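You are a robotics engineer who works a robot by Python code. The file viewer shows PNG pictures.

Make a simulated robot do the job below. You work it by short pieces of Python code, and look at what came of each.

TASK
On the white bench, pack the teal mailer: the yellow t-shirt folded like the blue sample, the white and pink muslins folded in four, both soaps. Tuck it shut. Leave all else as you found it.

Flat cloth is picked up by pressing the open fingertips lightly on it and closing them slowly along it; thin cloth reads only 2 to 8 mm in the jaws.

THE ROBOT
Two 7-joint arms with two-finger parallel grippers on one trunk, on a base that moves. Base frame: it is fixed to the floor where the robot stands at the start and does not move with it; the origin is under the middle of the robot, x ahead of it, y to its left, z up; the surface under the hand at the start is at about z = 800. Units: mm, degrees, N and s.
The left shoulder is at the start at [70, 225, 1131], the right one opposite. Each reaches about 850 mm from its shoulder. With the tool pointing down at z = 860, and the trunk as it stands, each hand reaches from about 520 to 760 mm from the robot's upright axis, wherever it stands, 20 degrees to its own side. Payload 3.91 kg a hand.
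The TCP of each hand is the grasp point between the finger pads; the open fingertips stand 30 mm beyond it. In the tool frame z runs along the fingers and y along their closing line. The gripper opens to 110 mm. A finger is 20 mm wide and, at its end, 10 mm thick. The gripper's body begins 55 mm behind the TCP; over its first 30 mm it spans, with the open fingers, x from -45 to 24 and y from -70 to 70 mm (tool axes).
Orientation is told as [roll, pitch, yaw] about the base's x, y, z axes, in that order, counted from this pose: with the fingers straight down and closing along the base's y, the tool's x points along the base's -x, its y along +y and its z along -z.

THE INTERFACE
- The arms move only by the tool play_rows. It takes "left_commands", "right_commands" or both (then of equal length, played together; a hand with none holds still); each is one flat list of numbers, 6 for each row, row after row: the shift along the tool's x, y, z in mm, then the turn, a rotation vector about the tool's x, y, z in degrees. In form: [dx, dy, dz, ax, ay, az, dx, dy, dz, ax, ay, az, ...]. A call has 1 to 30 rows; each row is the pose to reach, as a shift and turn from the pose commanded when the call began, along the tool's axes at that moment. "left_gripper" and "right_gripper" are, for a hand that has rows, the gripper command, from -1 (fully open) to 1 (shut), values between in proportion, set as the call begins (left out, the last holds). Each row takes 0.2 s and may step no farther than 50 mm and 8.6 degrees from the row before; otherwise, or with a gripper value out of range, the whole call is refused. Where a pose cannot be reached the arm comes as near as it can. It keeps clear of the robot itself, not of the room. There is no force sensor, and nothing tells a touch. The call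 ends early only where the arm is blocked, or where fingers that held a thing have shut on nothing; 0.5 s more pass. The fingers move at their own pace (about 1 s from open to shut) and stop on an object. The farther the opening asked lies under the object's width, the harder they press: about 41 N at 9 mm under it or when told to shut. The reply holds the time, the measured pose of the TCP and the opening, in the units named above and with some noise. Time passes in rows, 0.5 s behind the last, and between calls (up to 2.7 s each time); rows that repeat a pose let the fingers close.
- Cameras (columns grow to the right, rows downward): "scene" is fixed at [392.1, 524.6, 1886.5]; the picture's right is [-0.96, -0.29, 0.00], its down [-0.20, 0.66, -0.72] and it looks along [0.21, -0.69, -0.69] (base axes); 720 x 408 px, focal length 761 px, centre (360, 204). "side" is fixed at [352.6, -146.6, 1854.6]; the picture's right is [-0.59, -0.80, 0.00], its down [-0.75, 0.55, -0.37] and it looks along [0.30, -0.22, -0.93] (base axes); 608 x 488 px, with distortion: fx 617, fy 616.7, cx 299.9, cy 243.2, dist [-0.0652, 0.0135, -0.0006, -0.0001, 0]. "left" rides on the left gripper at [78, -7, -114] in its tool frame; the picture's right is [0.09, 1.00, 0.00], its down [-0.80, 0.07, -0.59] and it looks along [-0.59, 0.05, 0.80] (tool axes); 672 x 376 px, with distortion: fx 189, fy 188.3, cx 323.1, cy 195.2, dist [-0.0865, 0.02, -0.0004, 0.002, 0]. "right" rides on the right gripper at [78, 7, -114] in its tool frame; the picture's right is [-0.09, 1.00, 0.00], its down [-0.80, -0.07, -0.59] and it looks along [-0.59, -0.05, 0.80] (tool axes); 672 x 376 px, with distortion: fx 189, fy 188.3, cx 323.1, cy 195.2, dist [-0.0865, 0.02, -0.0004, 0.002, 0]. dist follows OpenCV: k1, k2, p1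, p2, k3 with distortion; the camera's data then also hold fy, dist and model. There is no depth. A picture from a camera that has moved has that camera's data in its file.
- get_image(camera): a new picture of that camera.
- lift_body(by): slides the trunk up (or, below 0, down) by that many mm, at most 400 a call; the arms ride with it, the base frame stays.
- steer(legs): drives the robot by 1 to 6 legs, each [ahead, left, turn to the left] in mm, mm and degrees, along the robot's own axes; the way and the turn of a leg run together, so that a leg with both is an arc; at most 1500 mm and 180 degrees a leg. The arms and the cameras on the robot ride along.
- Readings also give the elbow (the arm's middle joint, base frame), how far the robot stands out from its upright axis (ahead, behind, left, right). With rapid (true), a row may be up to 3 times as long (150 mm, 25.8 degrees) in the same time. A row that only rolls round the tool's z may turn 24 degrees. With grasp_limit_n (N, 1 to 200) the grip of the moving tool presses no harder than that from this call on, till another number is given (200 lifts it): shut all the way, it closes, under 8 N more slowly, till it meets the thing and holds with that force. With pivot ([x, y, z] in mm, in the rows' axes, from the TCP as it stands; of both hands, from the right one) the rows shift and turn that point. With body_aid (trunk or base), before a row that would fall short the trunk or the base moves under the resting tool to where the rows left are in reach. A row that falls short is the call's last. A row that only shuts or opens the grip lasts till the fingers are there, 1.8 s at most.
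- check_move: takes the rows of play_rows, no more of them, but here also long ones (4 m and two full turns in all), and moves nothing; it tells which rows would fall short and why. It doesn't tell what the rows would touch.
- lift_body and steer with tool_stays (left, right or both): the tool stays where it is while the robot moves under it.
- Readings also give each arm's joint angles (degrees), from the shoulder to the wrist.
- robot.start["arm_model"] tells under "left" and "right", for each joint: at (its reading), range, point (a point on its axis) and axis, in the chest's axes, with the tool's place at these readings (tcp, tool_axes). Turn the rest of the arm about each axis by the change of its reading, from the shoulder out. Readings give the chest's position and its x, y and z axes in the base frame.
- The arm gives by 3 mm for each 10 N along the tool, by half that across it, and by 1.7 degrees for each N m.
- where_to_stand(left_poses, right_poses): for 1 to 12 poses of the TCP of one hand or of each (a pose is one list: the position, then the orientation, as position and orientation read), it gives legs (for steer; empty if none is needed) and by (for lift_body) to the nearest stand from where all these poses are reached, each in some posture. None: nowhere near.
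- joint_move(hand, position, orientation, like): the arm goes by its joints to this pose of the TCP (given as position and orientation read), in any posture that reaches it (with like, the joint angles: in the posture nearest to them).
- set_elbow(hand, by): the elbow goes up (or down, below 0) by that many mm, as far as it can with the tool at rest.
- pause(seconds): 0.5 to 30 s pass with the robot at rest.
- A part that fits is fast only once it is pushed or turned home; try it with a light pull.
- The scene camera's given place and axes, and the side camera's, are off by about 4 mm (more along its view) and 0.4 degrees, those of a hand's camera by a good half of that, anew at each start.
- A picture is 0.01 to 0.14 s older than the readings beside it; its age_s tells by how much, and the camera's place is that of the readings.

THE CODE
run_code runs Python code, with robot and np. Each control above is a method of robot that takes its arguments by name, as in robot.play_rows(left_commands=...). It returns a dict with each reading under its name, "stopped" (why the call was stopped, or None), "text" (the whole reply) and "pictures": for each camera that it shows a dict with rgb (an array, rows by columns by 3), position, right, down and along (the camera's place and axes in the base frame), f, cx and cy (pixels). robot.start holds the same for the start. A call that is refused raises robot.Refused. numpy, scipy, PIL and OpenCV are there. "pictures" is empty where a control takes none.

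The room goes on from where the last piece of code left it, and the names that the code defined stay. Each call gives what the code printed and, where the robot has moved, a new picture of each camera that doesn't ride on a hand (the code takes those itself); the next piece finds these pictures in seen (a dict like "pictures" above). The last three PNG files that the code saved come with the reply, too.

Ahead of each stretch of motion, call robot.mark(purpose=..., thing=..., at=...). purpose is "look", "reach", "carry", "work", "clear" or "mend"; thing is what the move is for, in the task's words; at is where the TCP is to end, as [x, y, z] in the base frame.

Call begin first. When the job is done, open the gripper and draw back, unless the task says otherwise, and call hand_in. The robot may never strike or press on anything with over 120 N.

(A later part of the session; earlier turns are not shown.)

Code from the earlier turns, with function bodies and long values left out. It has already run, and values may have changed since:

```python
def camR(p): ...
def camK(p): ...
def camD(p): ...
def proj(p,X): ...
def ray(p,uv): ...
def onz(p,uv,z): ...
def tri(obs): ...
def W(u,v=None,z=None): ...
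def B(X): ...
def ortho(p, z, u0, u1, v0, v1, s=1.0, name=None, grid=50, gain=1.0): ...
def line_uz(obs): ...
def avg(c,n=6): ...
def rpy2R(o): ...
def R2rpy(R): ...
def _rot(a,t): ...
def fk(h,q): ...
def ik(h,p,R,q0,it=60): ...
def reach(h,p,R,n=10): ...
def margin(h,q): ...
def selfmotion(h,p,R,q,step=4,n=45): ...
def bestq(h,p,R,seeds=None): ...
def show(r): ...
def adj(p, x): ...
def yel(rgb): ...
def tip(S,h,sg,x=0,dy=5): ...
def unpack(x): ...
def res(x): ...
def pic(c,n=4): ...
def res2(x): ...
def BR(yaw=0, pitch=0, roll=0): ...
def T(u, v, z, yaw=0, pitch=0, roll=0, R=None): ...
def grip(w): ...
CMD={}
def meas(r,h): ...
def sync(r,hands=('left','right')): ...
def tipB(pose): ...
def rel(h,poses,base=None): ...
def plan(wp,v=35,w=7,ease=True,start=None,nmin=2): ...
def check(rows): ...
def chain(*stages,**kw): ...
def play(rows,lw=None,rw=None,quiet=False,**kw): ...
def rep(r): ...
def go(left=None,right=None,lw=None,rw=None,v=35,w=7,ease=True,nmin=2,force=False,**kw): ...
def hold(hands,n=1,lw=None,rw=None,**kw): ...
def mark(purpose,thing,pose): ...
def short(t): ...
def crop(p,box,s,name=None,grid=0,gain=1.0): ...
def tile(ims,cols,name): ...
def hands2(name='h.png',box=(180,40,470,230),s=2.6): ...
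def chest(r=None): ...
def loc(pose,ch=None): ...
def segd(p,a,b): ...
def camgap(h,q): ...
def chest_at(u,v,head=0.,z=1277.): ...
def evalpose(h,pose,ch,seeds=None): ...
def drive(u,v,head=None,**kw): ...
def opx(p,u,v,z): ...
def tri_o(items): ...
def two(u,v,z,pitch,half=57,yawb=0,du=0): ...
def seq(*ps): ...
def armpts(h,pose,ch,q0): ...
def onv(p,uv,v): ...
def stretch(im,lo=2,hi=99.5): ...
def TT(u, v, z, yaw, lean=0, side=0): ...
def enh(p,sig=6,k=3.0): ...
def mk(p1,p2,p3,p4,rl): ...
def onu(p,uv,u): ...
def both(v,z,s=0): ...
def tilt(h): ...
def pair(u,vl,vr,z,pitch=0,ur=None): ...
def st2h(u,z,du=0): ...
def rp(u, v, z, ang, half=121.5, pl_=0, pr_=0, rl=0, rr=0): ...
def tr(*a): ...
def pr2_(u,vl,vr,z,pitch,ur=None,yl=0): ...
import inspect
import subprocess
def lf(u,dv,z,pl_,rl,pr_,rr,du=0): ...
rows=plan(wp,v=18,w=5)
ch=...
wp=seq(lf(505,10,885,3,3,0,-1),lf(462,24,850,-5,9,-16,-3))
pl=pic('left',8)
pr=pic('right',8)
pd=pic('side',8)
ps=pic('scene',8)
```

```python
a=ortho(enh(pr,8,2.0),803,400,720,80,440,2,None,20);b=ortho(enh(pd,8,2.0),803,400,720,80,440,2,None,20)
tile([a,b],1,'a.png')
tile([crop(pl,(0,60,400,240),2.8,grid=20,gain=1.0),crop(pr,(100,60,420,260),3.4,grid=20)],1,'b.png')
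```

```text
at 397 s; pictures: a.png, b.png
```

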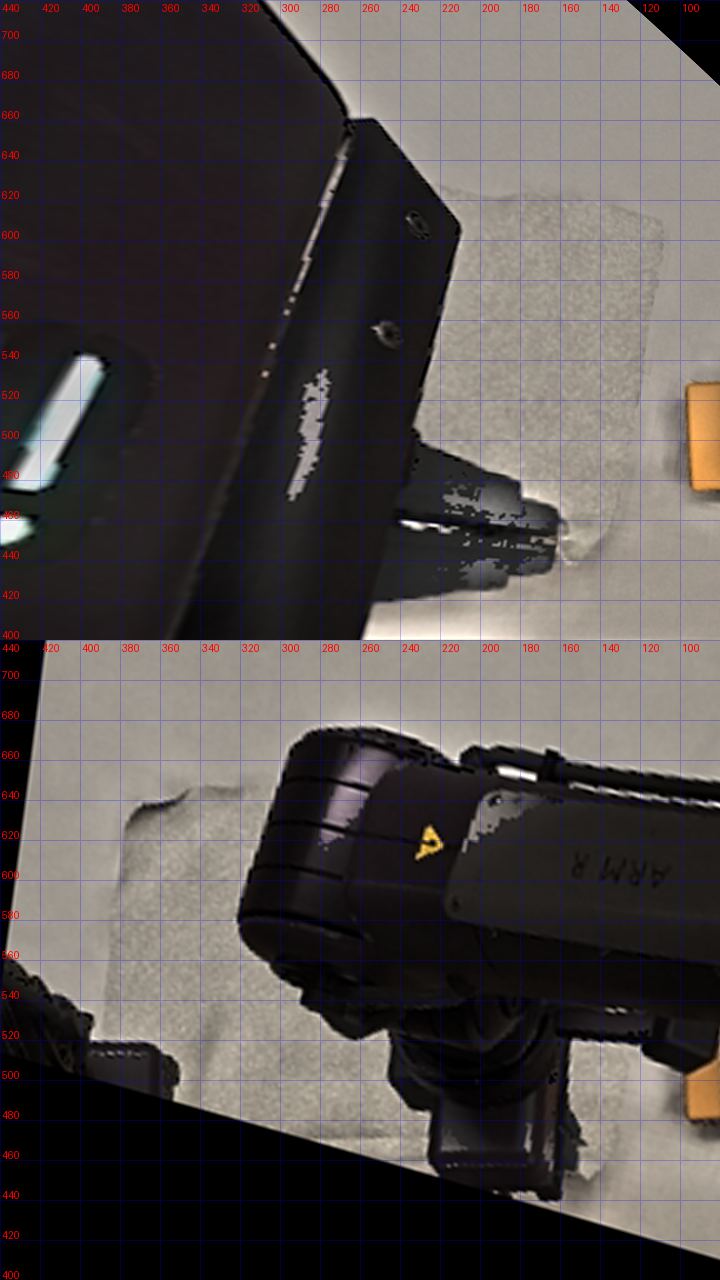

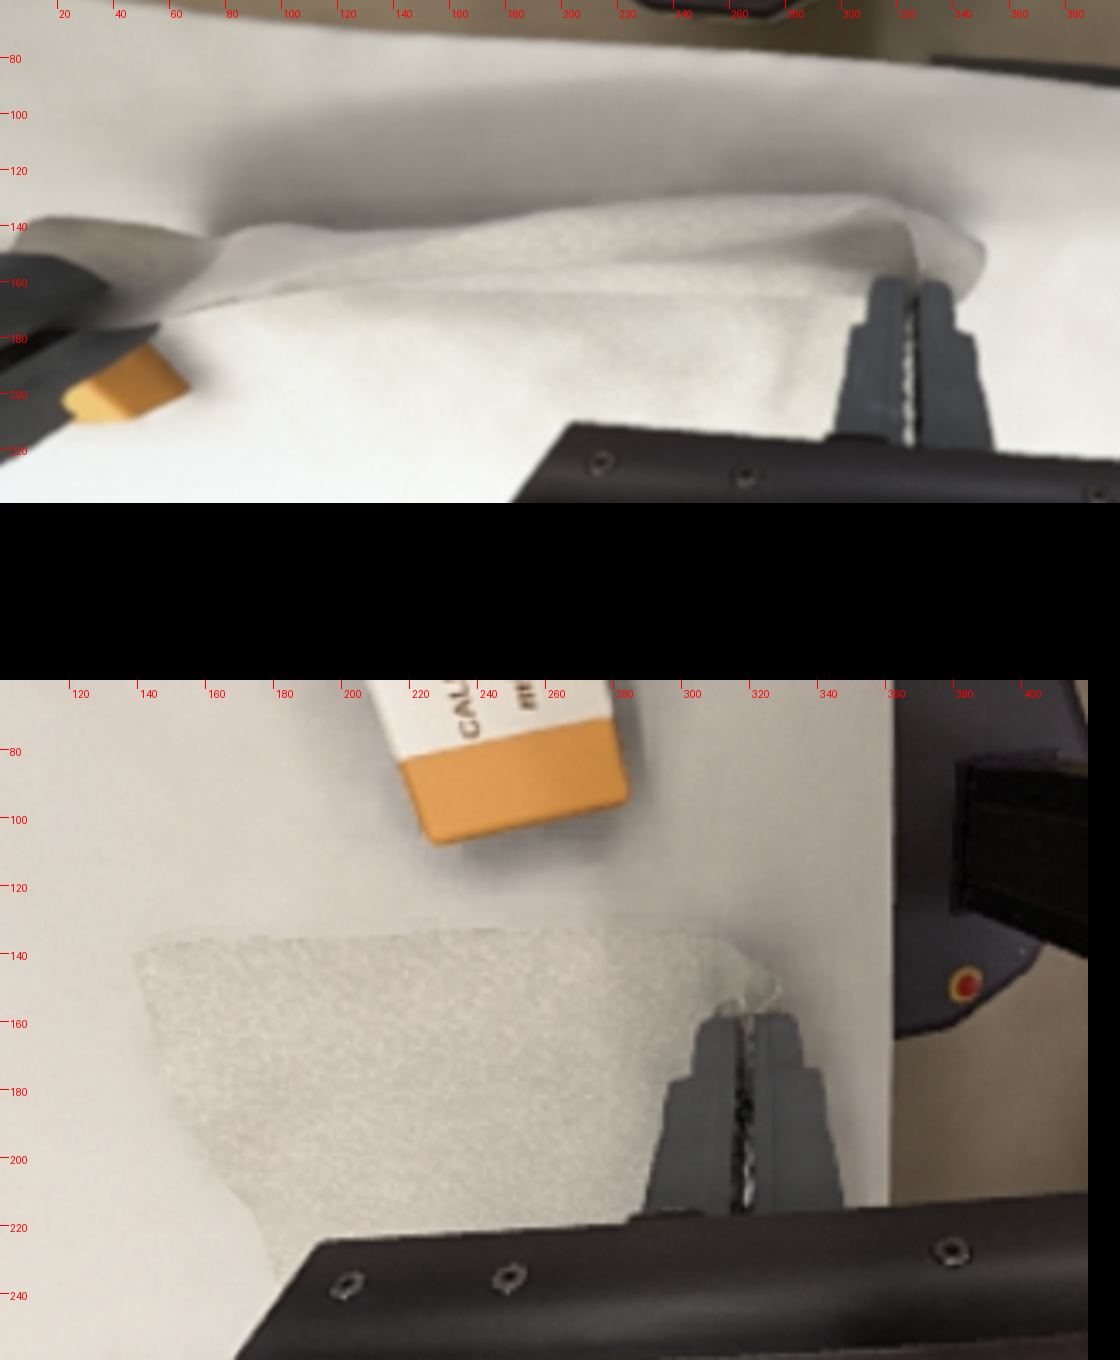

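```python
wp=seq(lf(440,26,830,-6,10,-18,-3,du=-8),lf(433,26,815,-6,10,-18,-3,du=-14))
rows=plan(wp,v=16,w=5); print(short(check(rows)))
mark('work','white muslin',wp['right'][-1])
go(**wp,v=16,w=5)
pl=pic('left',8);pr=pic('right',8);pd=pic('side',8)
a=ortho(enh(pr,8,2.0),803,380,680,80,440,2,None,20);b=ortho(enh(pd,8,2.0),803,380,680,80,440,2,None,20)
tile([a,b],1,'a.png')
tile([crop(enh(pl,8,2.0),(0,60,400,240),2.8,grid=20,gain=1.0),crop(enh(pr,8,2.0),(100,60,420,260),3.4,grid=20)],1,'b.png')
```

```text
every row is in reach
t 398.8 base [177.6, 170.7, -19.3] chest z 1341.8
  left tip [432.3 375.  816.5] err [-0.7 -1.   1.5] ang 0.6 w 2.2 q [69, 30, -113, 101, -72, -21, 164] el [ 430.  579. 1240.]
  right tip [419.1 155.2 816.8] err [0.1 2.2 1.8] ang 0.7 w 2.0 q [76, 15, -122, 92, -62, 2, 77] el [ 464.  -64. 1263.]
at 399 s; pictures: scene, side, a.png, b.png
```

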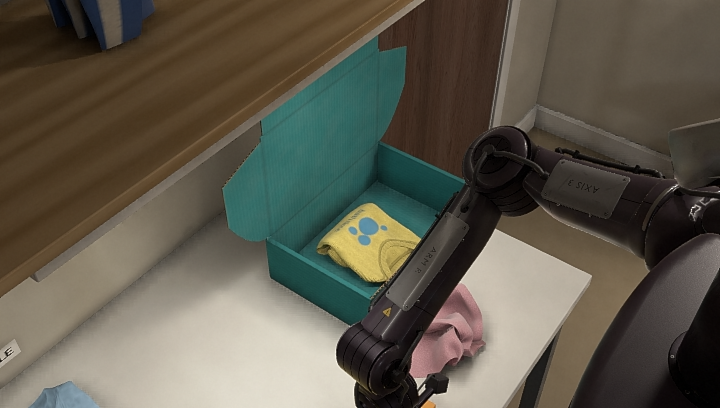

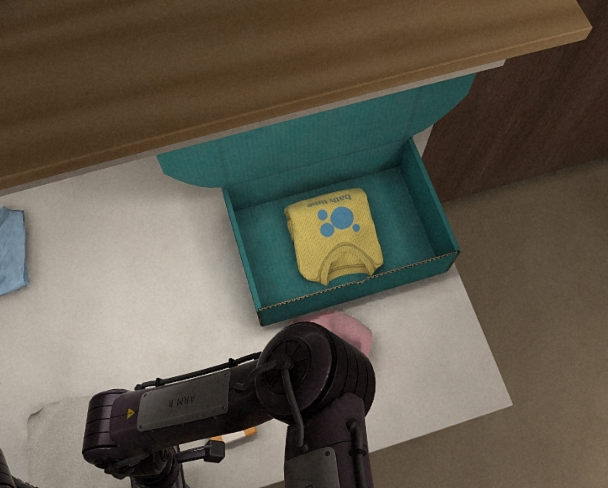

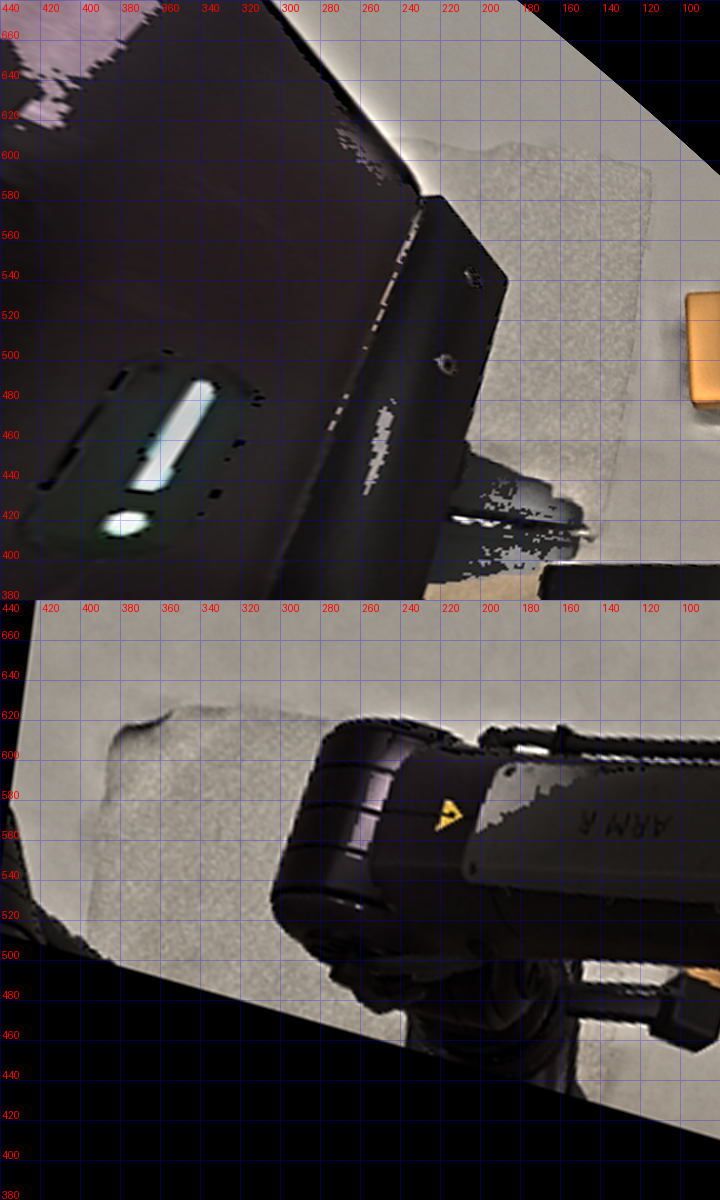

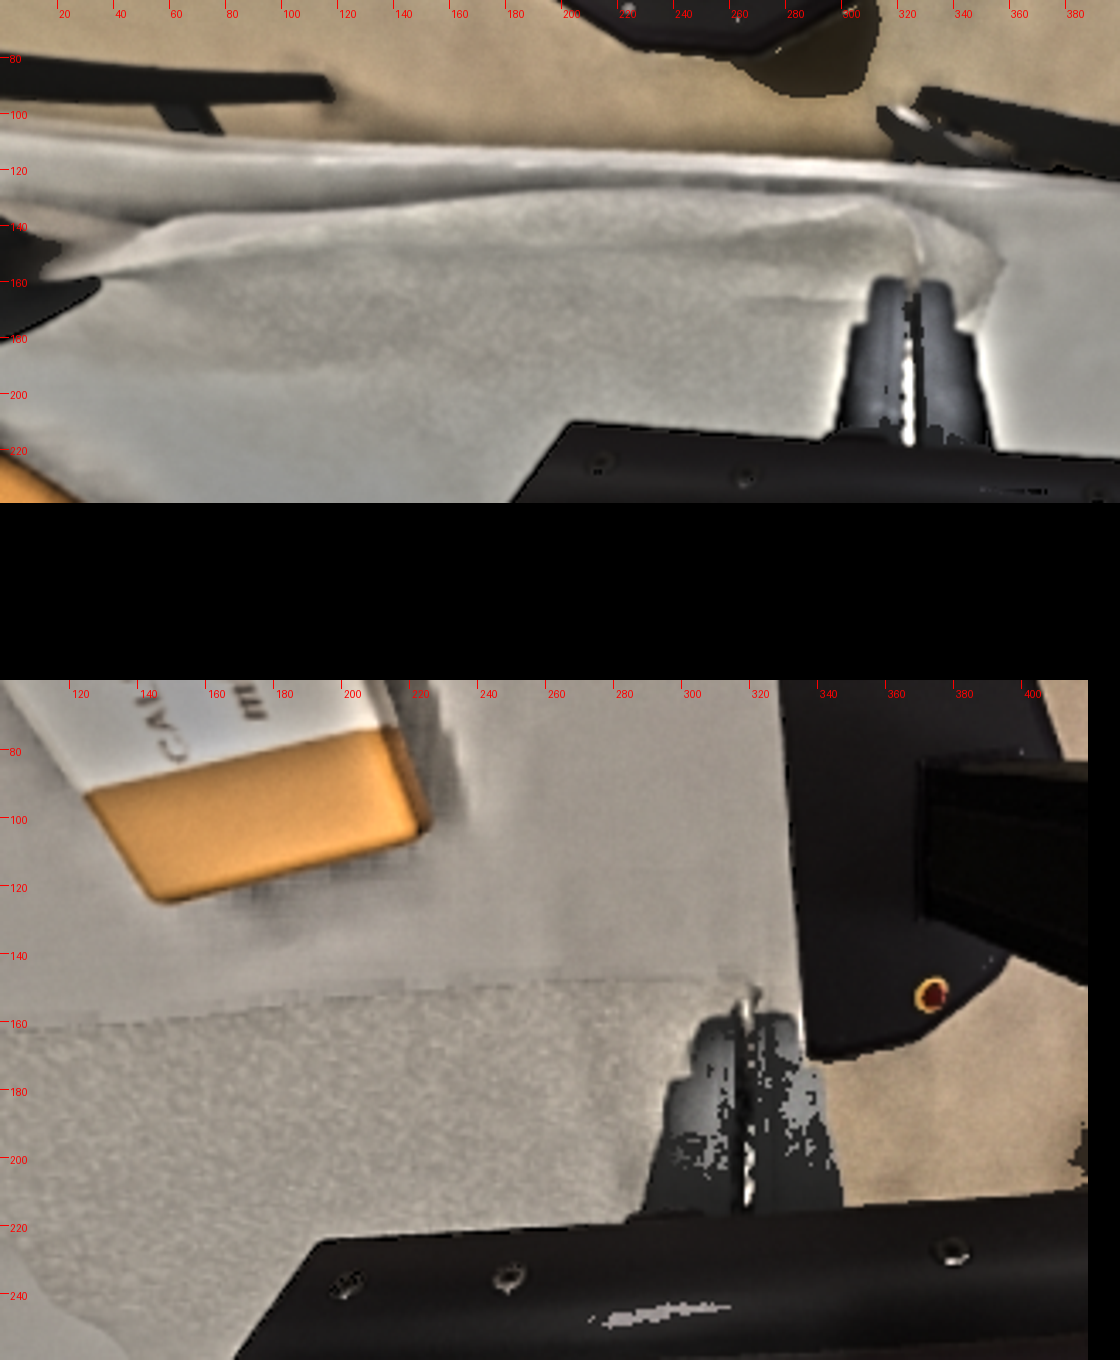

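```python
mark('clear','white muslin',CMD['right'])
hold(['left','right'],2,lw=26,rw=26,quiet=True)
A=lf(436,26,850,-5,7,-14,-2,du=-14)
Hh=rp(489.5,264,872,-7.6,117)
mid={'left':T(465,378,880,yaw=-40),'right':T(445,152,875,yaw=87,pitch=-5)}
wp=seq(A,mid,Hh)
rows=plan(wp,v=30,w=7.5); print(len(rows['left']),short(check(rows)))
mark('reach','white muslin',Hh['right'])
go(**wp,v=30,w=7.5,lw=34,rw=34)
pl=pic('left',8);pr=pic('right',8);pd=pic('side',8)
a=ortho(enh(pr,8,2.0),802,380,660,80,280,3,None,20);b=ortho(enh(pl,8,2.0),802,380,660,240,440,3,None,20)
tile([b,a],2,'a.png')
tile([crop(enh(pl,8,2.0),(150,40,500,240),3,grid=20,gain=1.0),crop(enh(pr,8,2.0),(150,40,500,240),3,grid=20)],1,'b.png')
```

```text
19 every row is in reach
t 404.6 base [177.6, 170.7, -19.3] chest z 1342.2
  left tip [504.6 379.4 871.8] err [-0.4 -0.6 -0.2] ang 0.7 w 34.2 q [86, 38, -120, 107, -58, -12, 59] el [ 427.  617. 1315.]
  right tip [472.8 148.2 872. ] err [-1.3  0.2  0. ] ang 0.1 w 34.2 q [84, 23, -119, 106, -61, -14, 89] el [ 462. -103. 1305.]
at 405 s; pictures: scene, side, a.png, b.png
```

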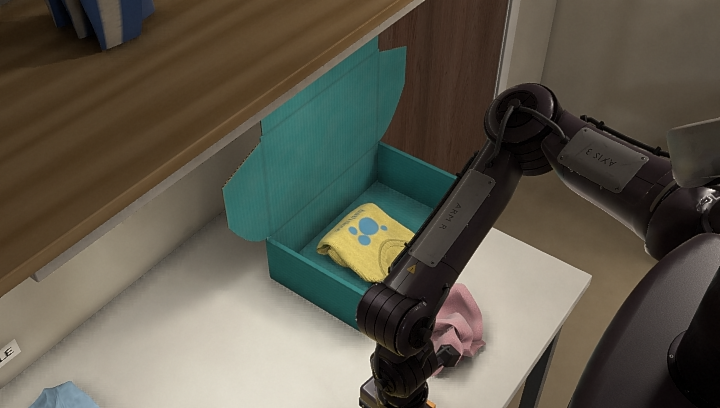

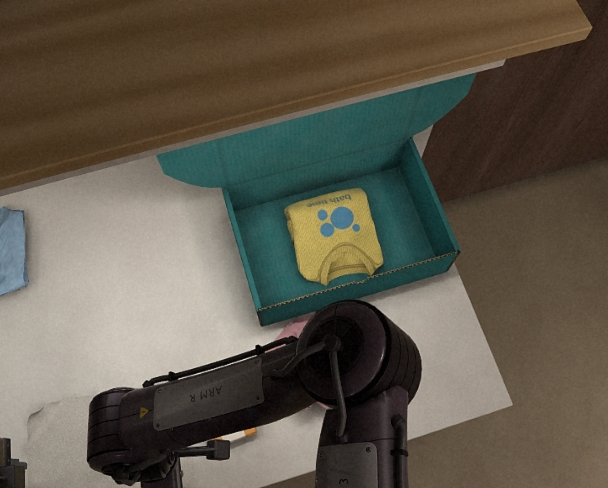

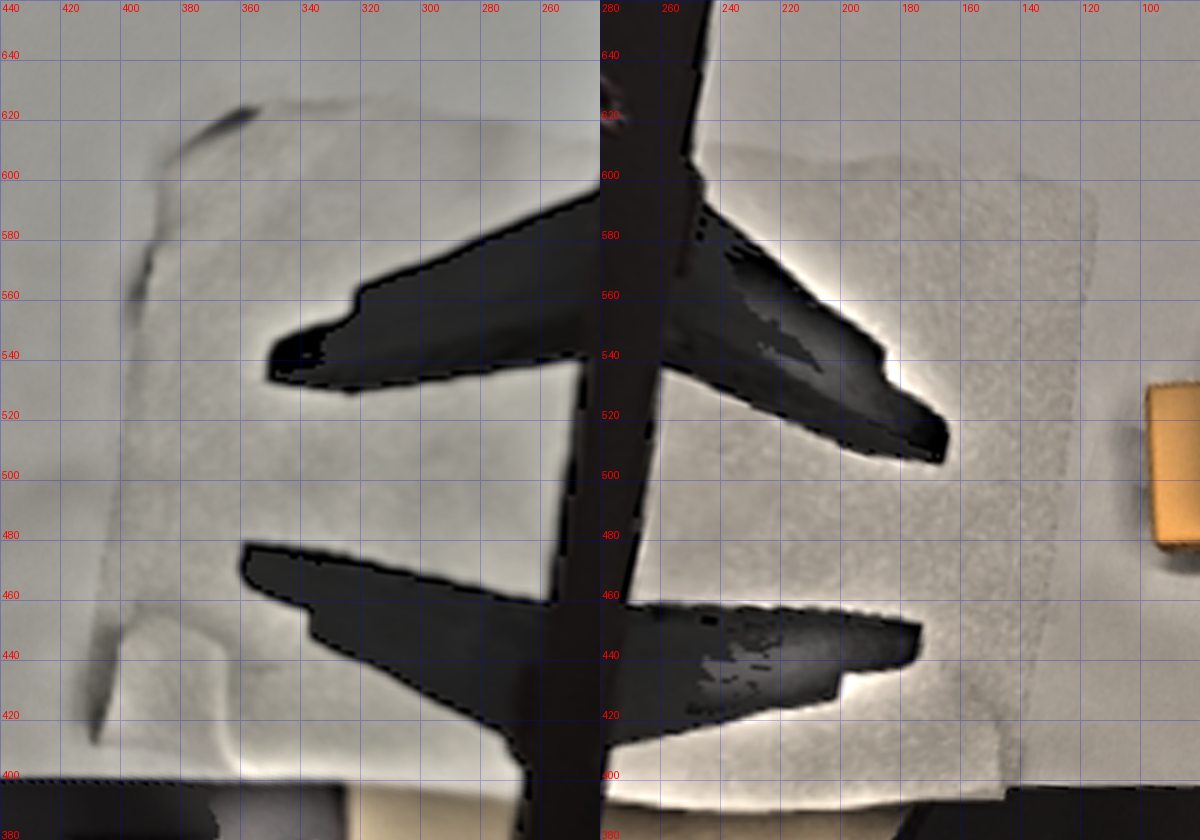

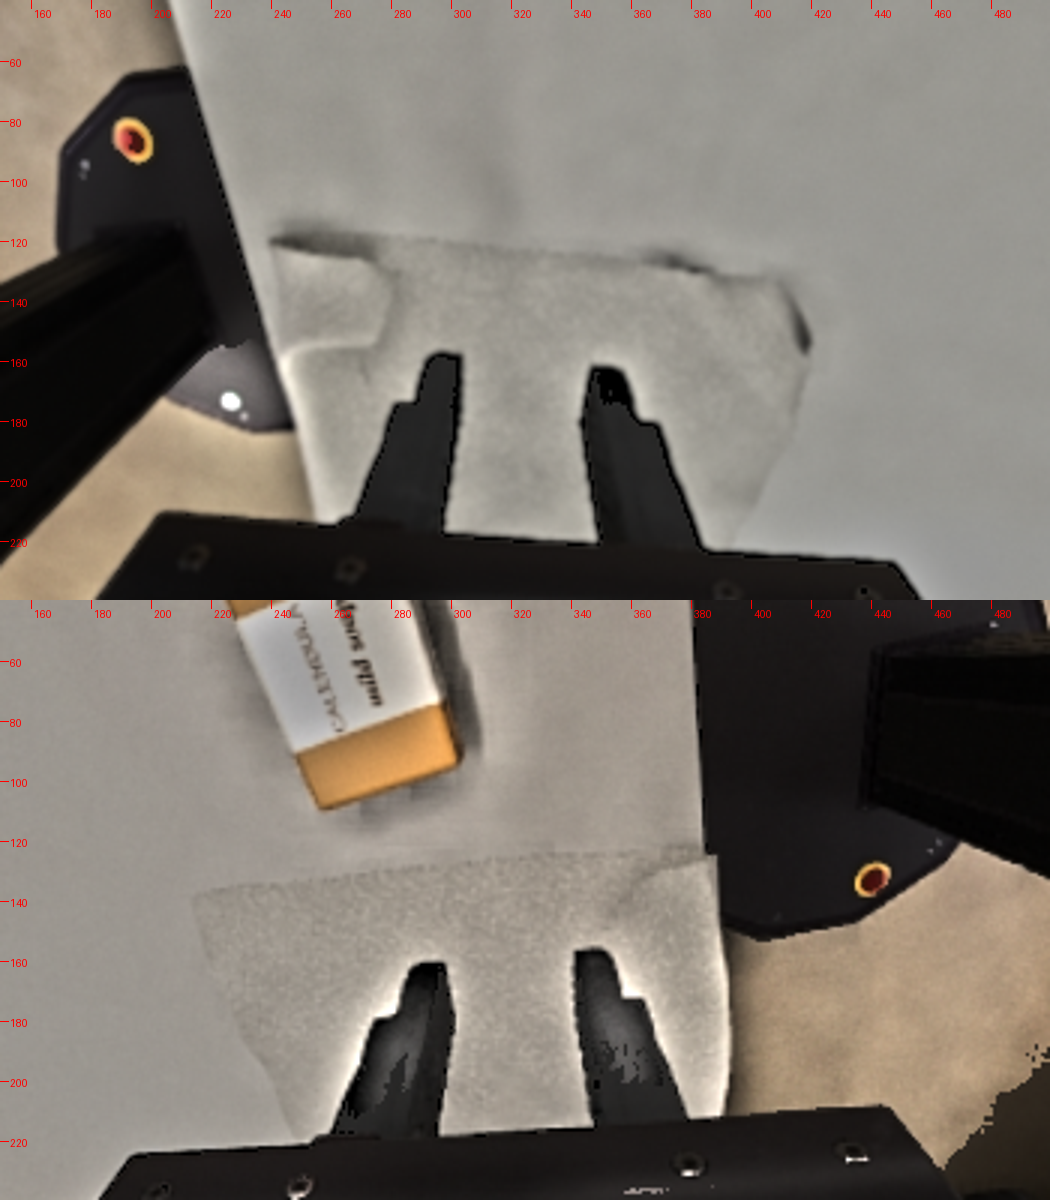

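```python
pl=pic('left',24);pr=pic('right',24)
tile([ortho(enh(pl,10,5.0),802,380,660,300,440,4,None,20),ortho(enh(pr,10,5.0),802,380,660,100,240,4,None,20)],2,'a.png')
```

```text
at 405 s; pictures: a.png
```

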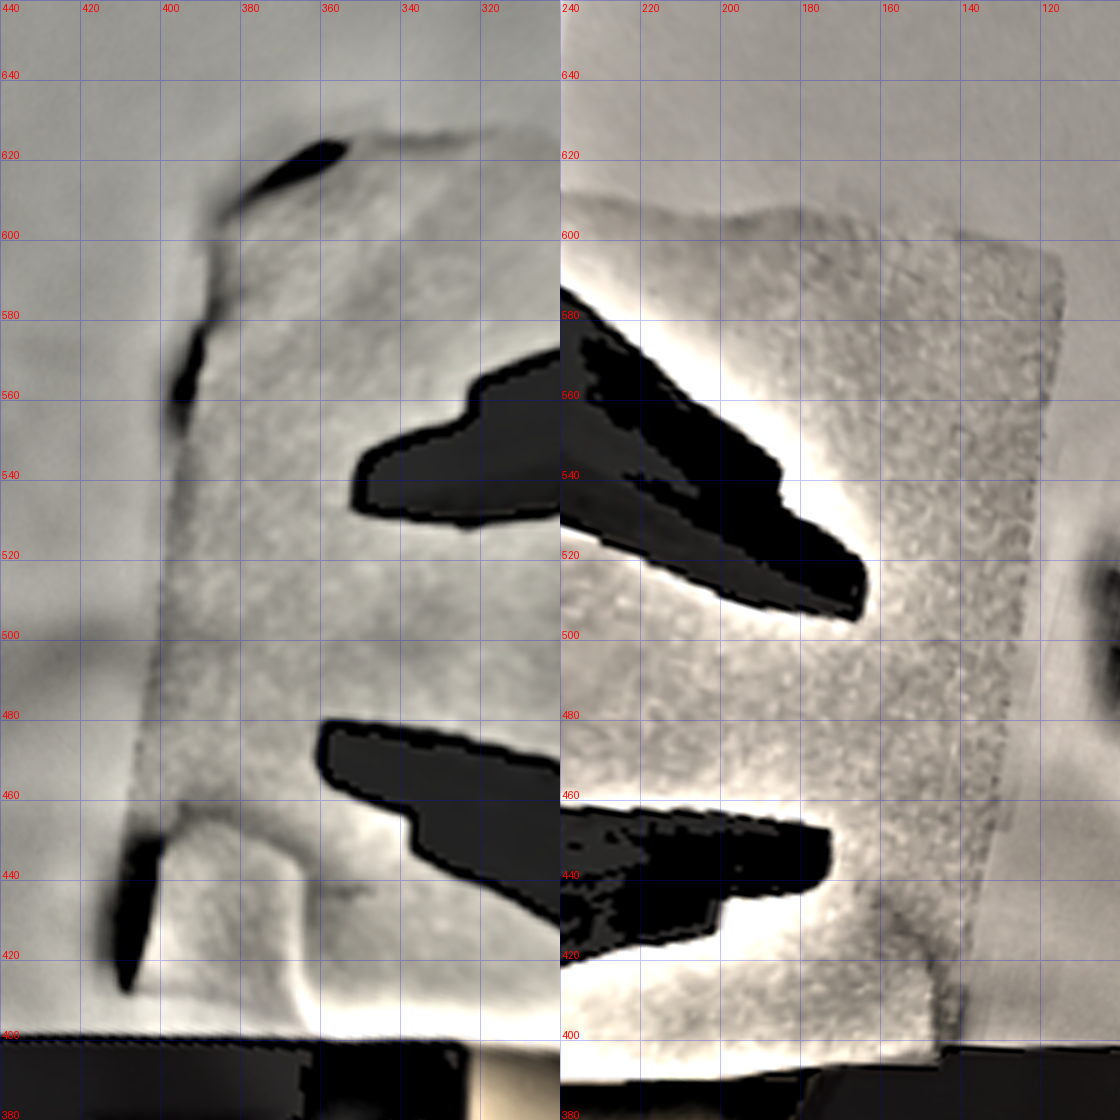

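```python
P=rp(490,264,798,-7.6,121)
mark('reach','white muslin',P['right'])
go(**seq(rp(490,264,815,-7.6,121),P),v=[22,8])
print(tilt('left'),tilt('right'))
hold(['left','right'],7,lw=0,rw=0,grasp_limit_n=7,quiet=True)
hold(['left','right'],3,lw=0,rw=0,grasp_limit_n=22)
pl=pic('left',8);pr=pic('right',8)
tile([crop(enh(pl,8,2.0),(150,40,500,240),3,grid=20,gain=1.0),crop(enh(pr,8,2.0),(150,40,500,240),3,grid=20)],1,'b.png')
```

```text
t 406.1 base [177.6, 170.7, -19.3] chest z 1341.9
  left tip [505.3 382.9 800.9] err [-0.7 -1.1  2.9] ang 0.6 w 34.2 q [78, 33, -125, 96, -49, -14, 54] el [ 433.  596. 1278.]
  right tip [473.  144.6 801.3] err [-1.   0.6  3.3] ang 0.4 w 34.0 q [76, 20, -123, 96, -53, -17, 82] el [ 457.  -90. 1263.]
closing line [ 0.99 -0.13] rises 0.10 deg; lean of fingers u 0.04 v -0.51 closing line [-0.99  0.13] rises -0.30 deg; lean of fingers u 0.34 v 0.26
t 411.4 base [177.6, 170.7, -19.3] chest z 1341.5
  left tip [505.8 382.5 800.9] err [-0.2 -1.4  2.9] ang 0.5 w 0.0 q [78, 33, -125, 96, -50, -13, 54] el [ 433.  596. 1278.]
  right tip [473.2 145.1 801.3] err [-0.8  1.   3.3] ang 0.5 w 11.1 q [76, 20, -123, 96, -53, -17, 82] el [ 457.  -90. 1263.]
at 412 s; pictures: scene, side, b.png
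```

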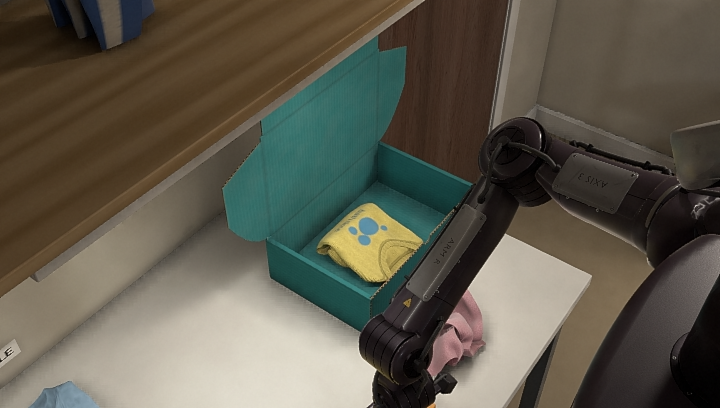

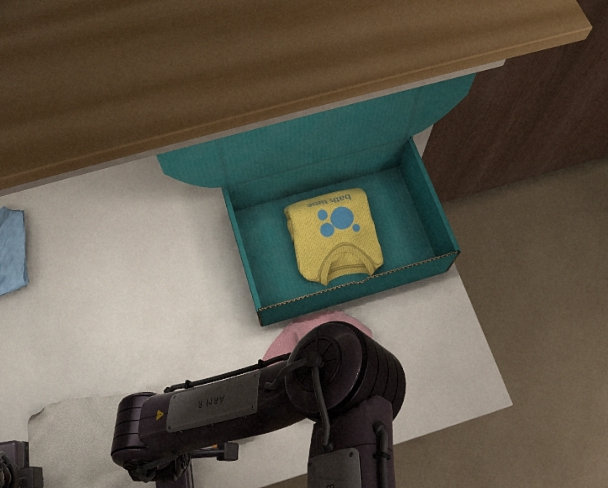

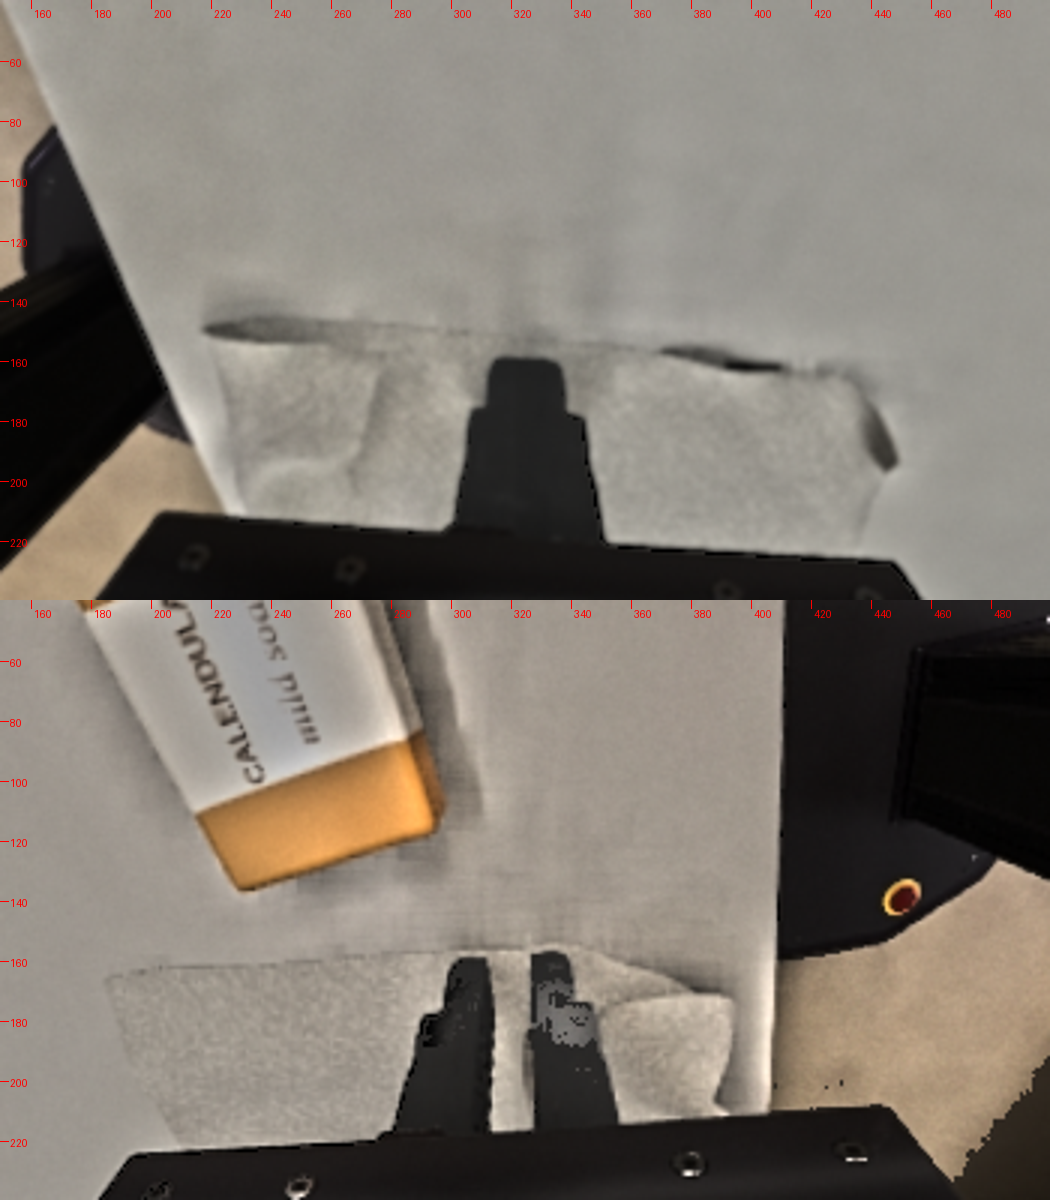

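```python
pl=pic('left',24);pr=pic('right',24)
tile([ortho(enh(pl,10,4.0),802,380,660,300,440,4,None,20),ortho(enh(pr,10,4.0),802,380,660,100,240,4,None,20)],2,'a.png')
tile([crop(pl,(200,120,460,230),4.4,grid=20,gain=1.0),crop(pr,(170,120,430,230),4.4,grid=20)],1,'b.png')
```

```text
at 412 s; pictures: a.png, b.png
```

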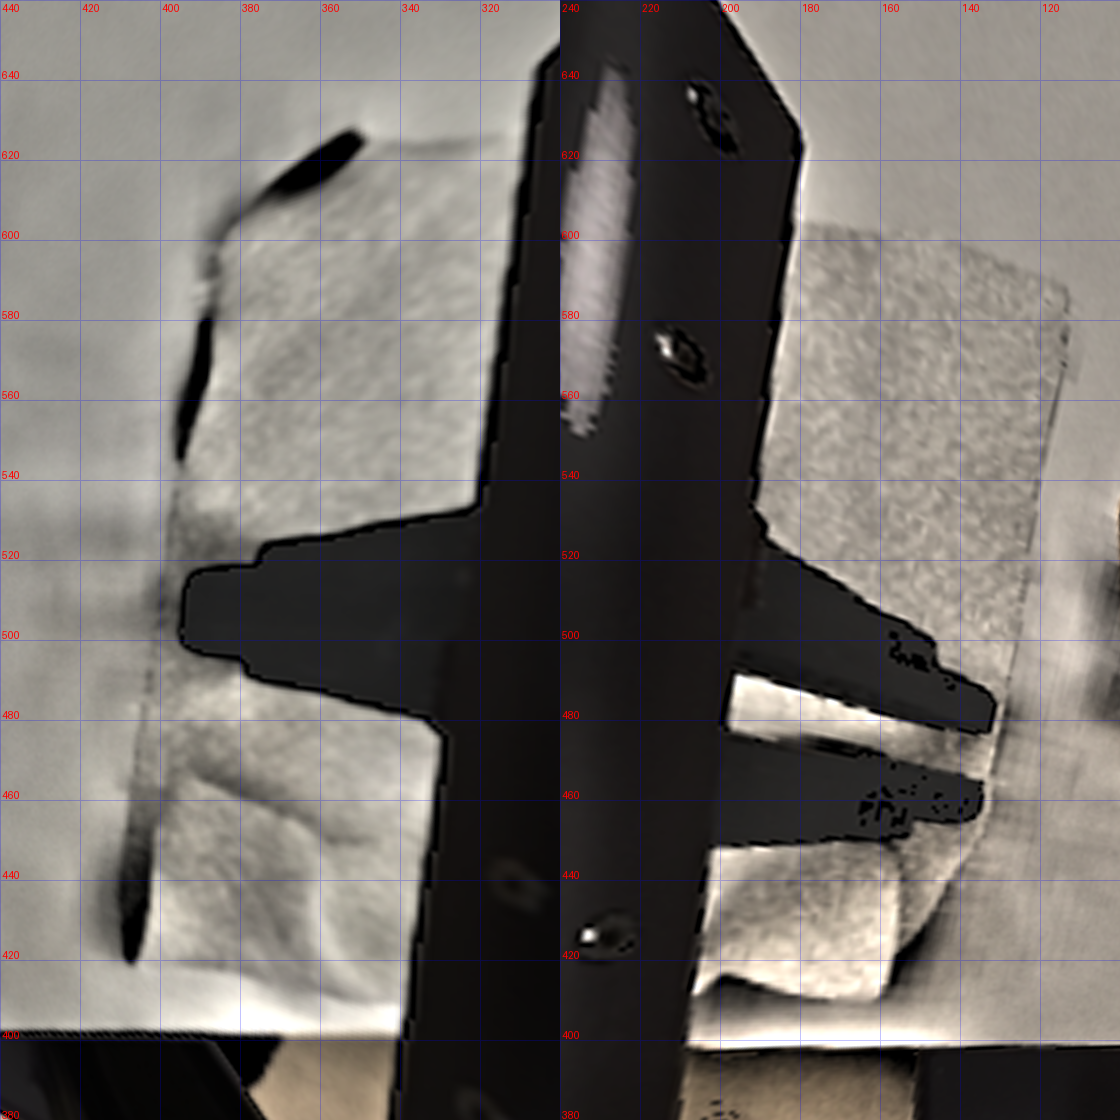

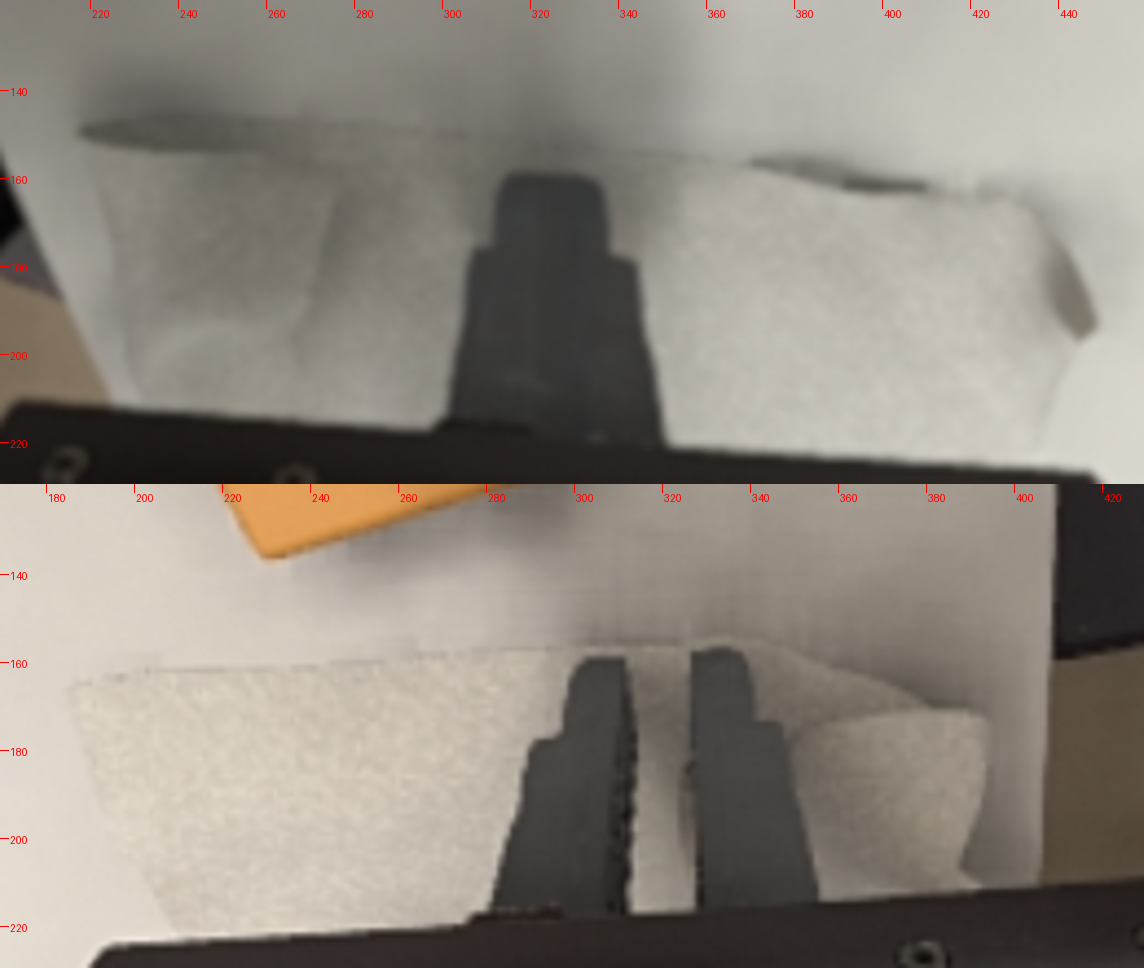

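```python
Lp=lambda z,p=0: T(506,382.5,z,yaw=-97.6,pitch=p)
mark('mend','white muslin',Lp(798))
go(left=[Lp(809,-0.3)],lw=44,v=5,nmin=4,quiet=True)
go(left=[Lp(798,-0.6)],v=6,nmin=3)
print(tilt('left'))
hold(['left'],9,lw=0,grasp_limit_n=7,quiet=True)
hold(['left'],3,lw=0,grasp_limit_n=22)
pl=pic('left',8);pr=pic('right',8)
tile([crop(enh(pl,8,2.0),(150,80,500,240),3,grid=20,gain=1.0),crop(enh(pr,8,2.0),(150,80,500,240),3,grid=20)],1,'b.png')
```

```text
t 414.1 base [177.6, 170.8, -19.3] chest z 1341.7
  left tip [505.3 381.6 800.9] err [-0.7 -0.9  2.9] ang 0.4 w 43.7 q [78, 32, -124, 96, -50, -14, 54] el [ 434.  594. 1277.]
  right tip [473.4 145.2 801.4] err [-0.6  1.1  3.4] ang 0.6 w 10.4 q [76, 20, -123, 96, -53, -17, 82] el [ 457.  -90. 1263.]
closing line [ 0.99 -0.13] rises -0.20 deg; lean of fingers u -0.21 v -0.07
t 419.9 base [177.6, 170.7, -19.3] chest z 1341.5
  left tip [506.2 380.6 801.1] err [ 0.2 -1.9  3.1] ang 0.5 w 2.0 q [78, 33, -124, 95, -50, -13, 53] el [ 433.  595. 1276.]
  right tip [473.4 145.2 801.3] err [-0.6  1.1  3.3] ang 0.5 w 10.4 q [76, 20, -123, 96, -53, -17, 82] el [ 457.  -90. 1263.]
at 420 s; pictures: scene, side, b.png
```

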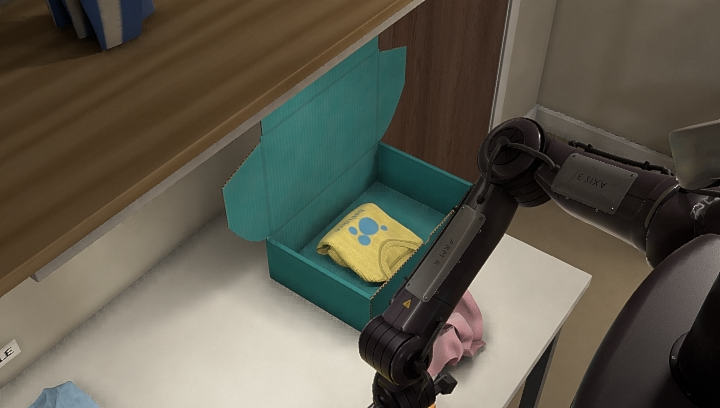

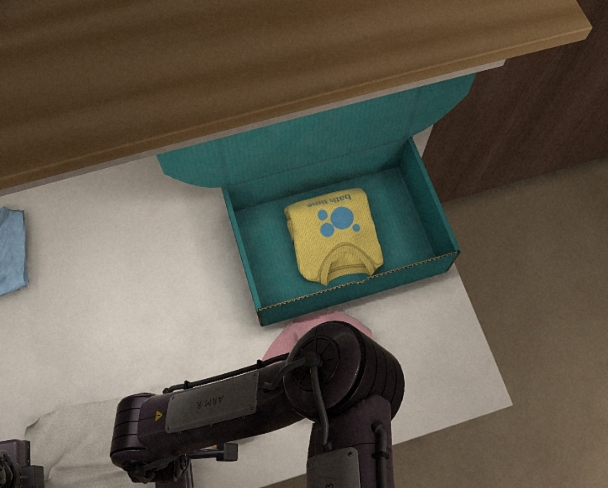

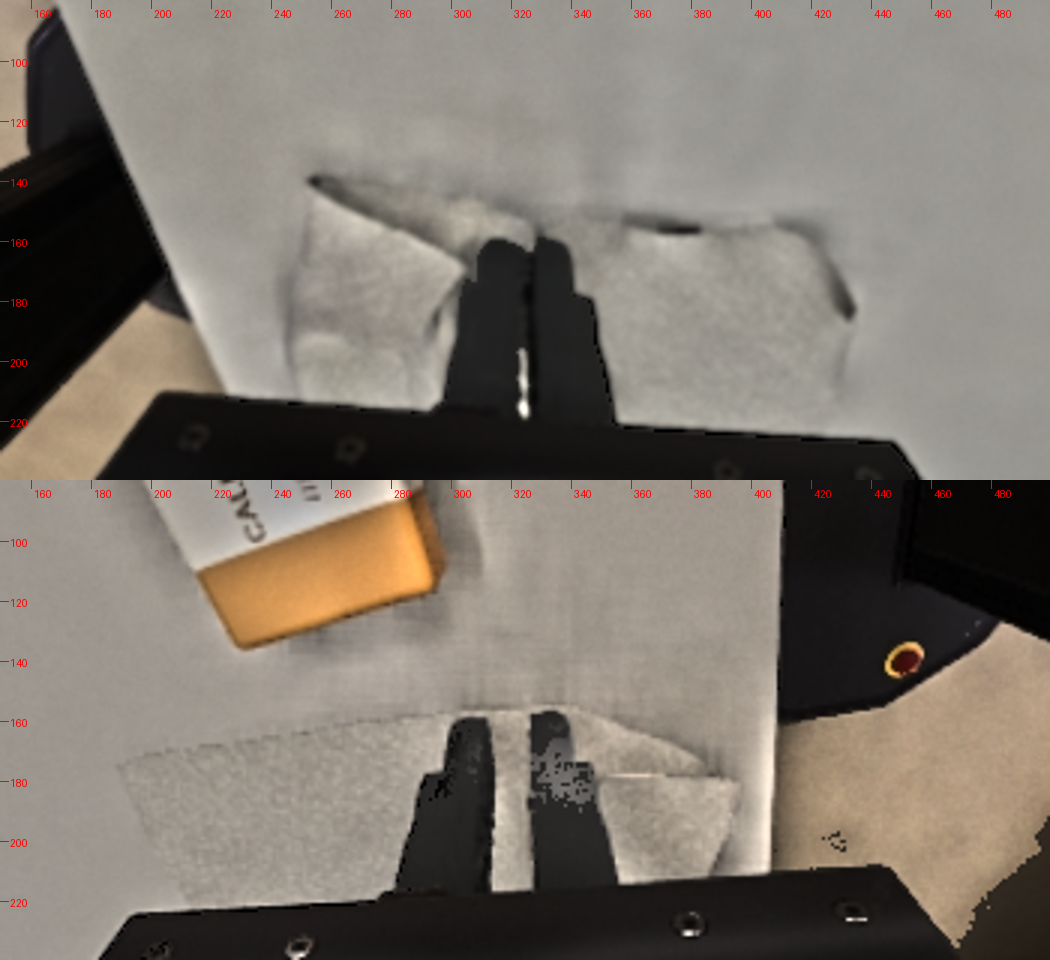

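```python
wp=seq(rp(491,263,830,-7.6,119.5),rp(520,262,905,-5,119.5,4,4),rp(580,260,965,-2,119.5,10,10),rp(625,258,992,0,119.5,14,14))
rows=plan(wp,v=[10,22,26,26],w=5); print(len(rows['left']),short(check(rows)))
mark('work','white muslin',wp['right'][-1])
n=5
r=play({h:rows[h][:n] for h in rows})
pl=pic('left',6);pr=pic('right',6)
tile([crop(enh(pl,8,2.0),(150,80,500,240),3,grid=20,gain=1.0),crop(enh(pr,8,2.0),(150,80,500,240),3,grid=20)],1,'b.png')
```

```text
14 every row is in reach
STOPPED t: 421.4
left_position: [606.7, 189.3, 875.5]
left_orientation: [0.6, -0.4, -116.5]
left_gripper_width: 2.0
left_joint angles: [83.4, 35.7, -122.4, 102.6, -54.7, -13.2, 57.3]
left_elbow: [609.0, 430.0, 1303.0]
right_position: [498.8, -23.1, 876.1]
right_orientation: [-0.4, 0.0, 62.9]
right_gripper_width: 0.0
right_joint angles: [81.5, 22.3, -120.7, 102.6, -58.1, -15.3, 85.9]
right_elbow: [400.0, -249.0, 1291.0]
left joints allow a turn about the tool's z of: [240.0, -120.0]
right joints allow a turn about the tool's z of: [100.0, -270.0]
trunk travel left (down, up): [-837.0, 103.0]
robot x, y, heading: [177.6, 170.7, -19.3]
stands out: [470.0, 260.0, 460.0, 400.0]
chest position: [183.2, 170.7, 1342.3]
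chest axes: [[0.9431, -0.3323, -0.0041], [0.3323, 0.9432, -0.0004], [0.004, -0.001, 1.0]]
stopped in row 5 (right hand): the held thing left the tool; the commanded pose is now the measured one
at 421 s; pictures: scene, side, b.png
```

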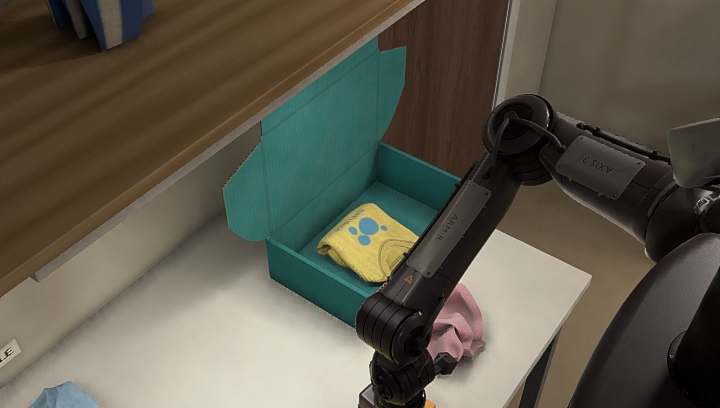

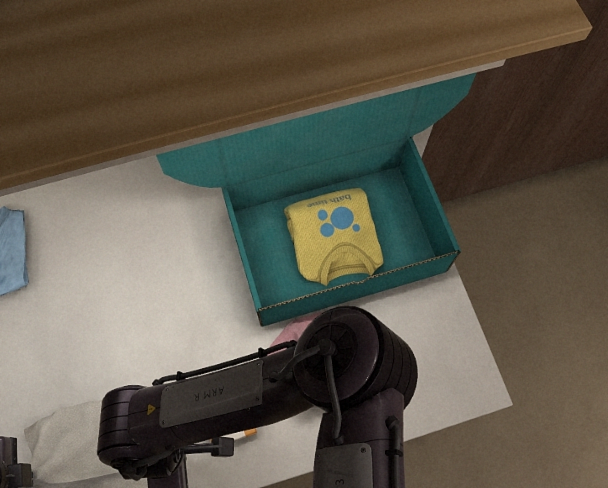

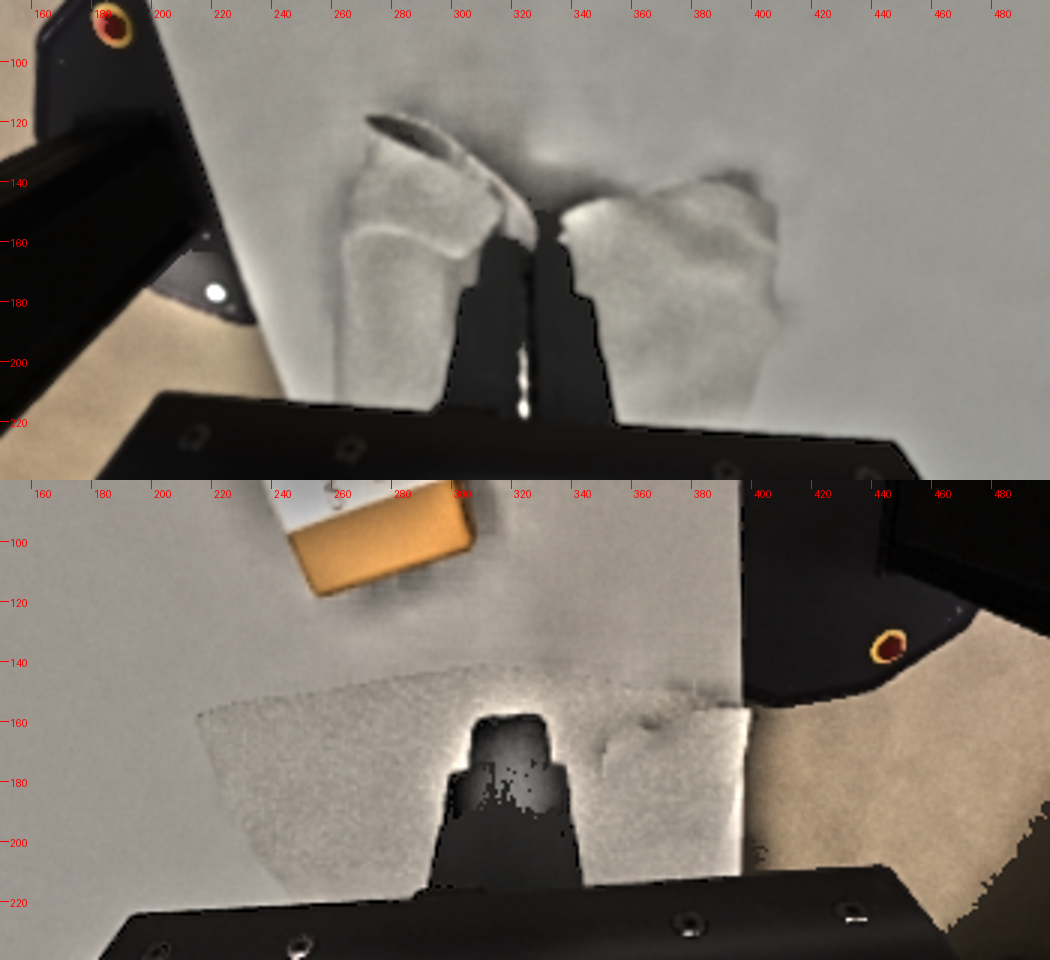

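```python
pr=pic('right',24)
ortho(enh(pr,10,4.0),802,380,640,100,260,4.5,'a.png',20)
print(tipB(CMD['left']),tipB(CMD['right']))
```

```text
[508.99724341 380.71650478 845.50237596] [478.10811222 144.70014345 846.10073108]
at 421 s; pictures: a.png
```

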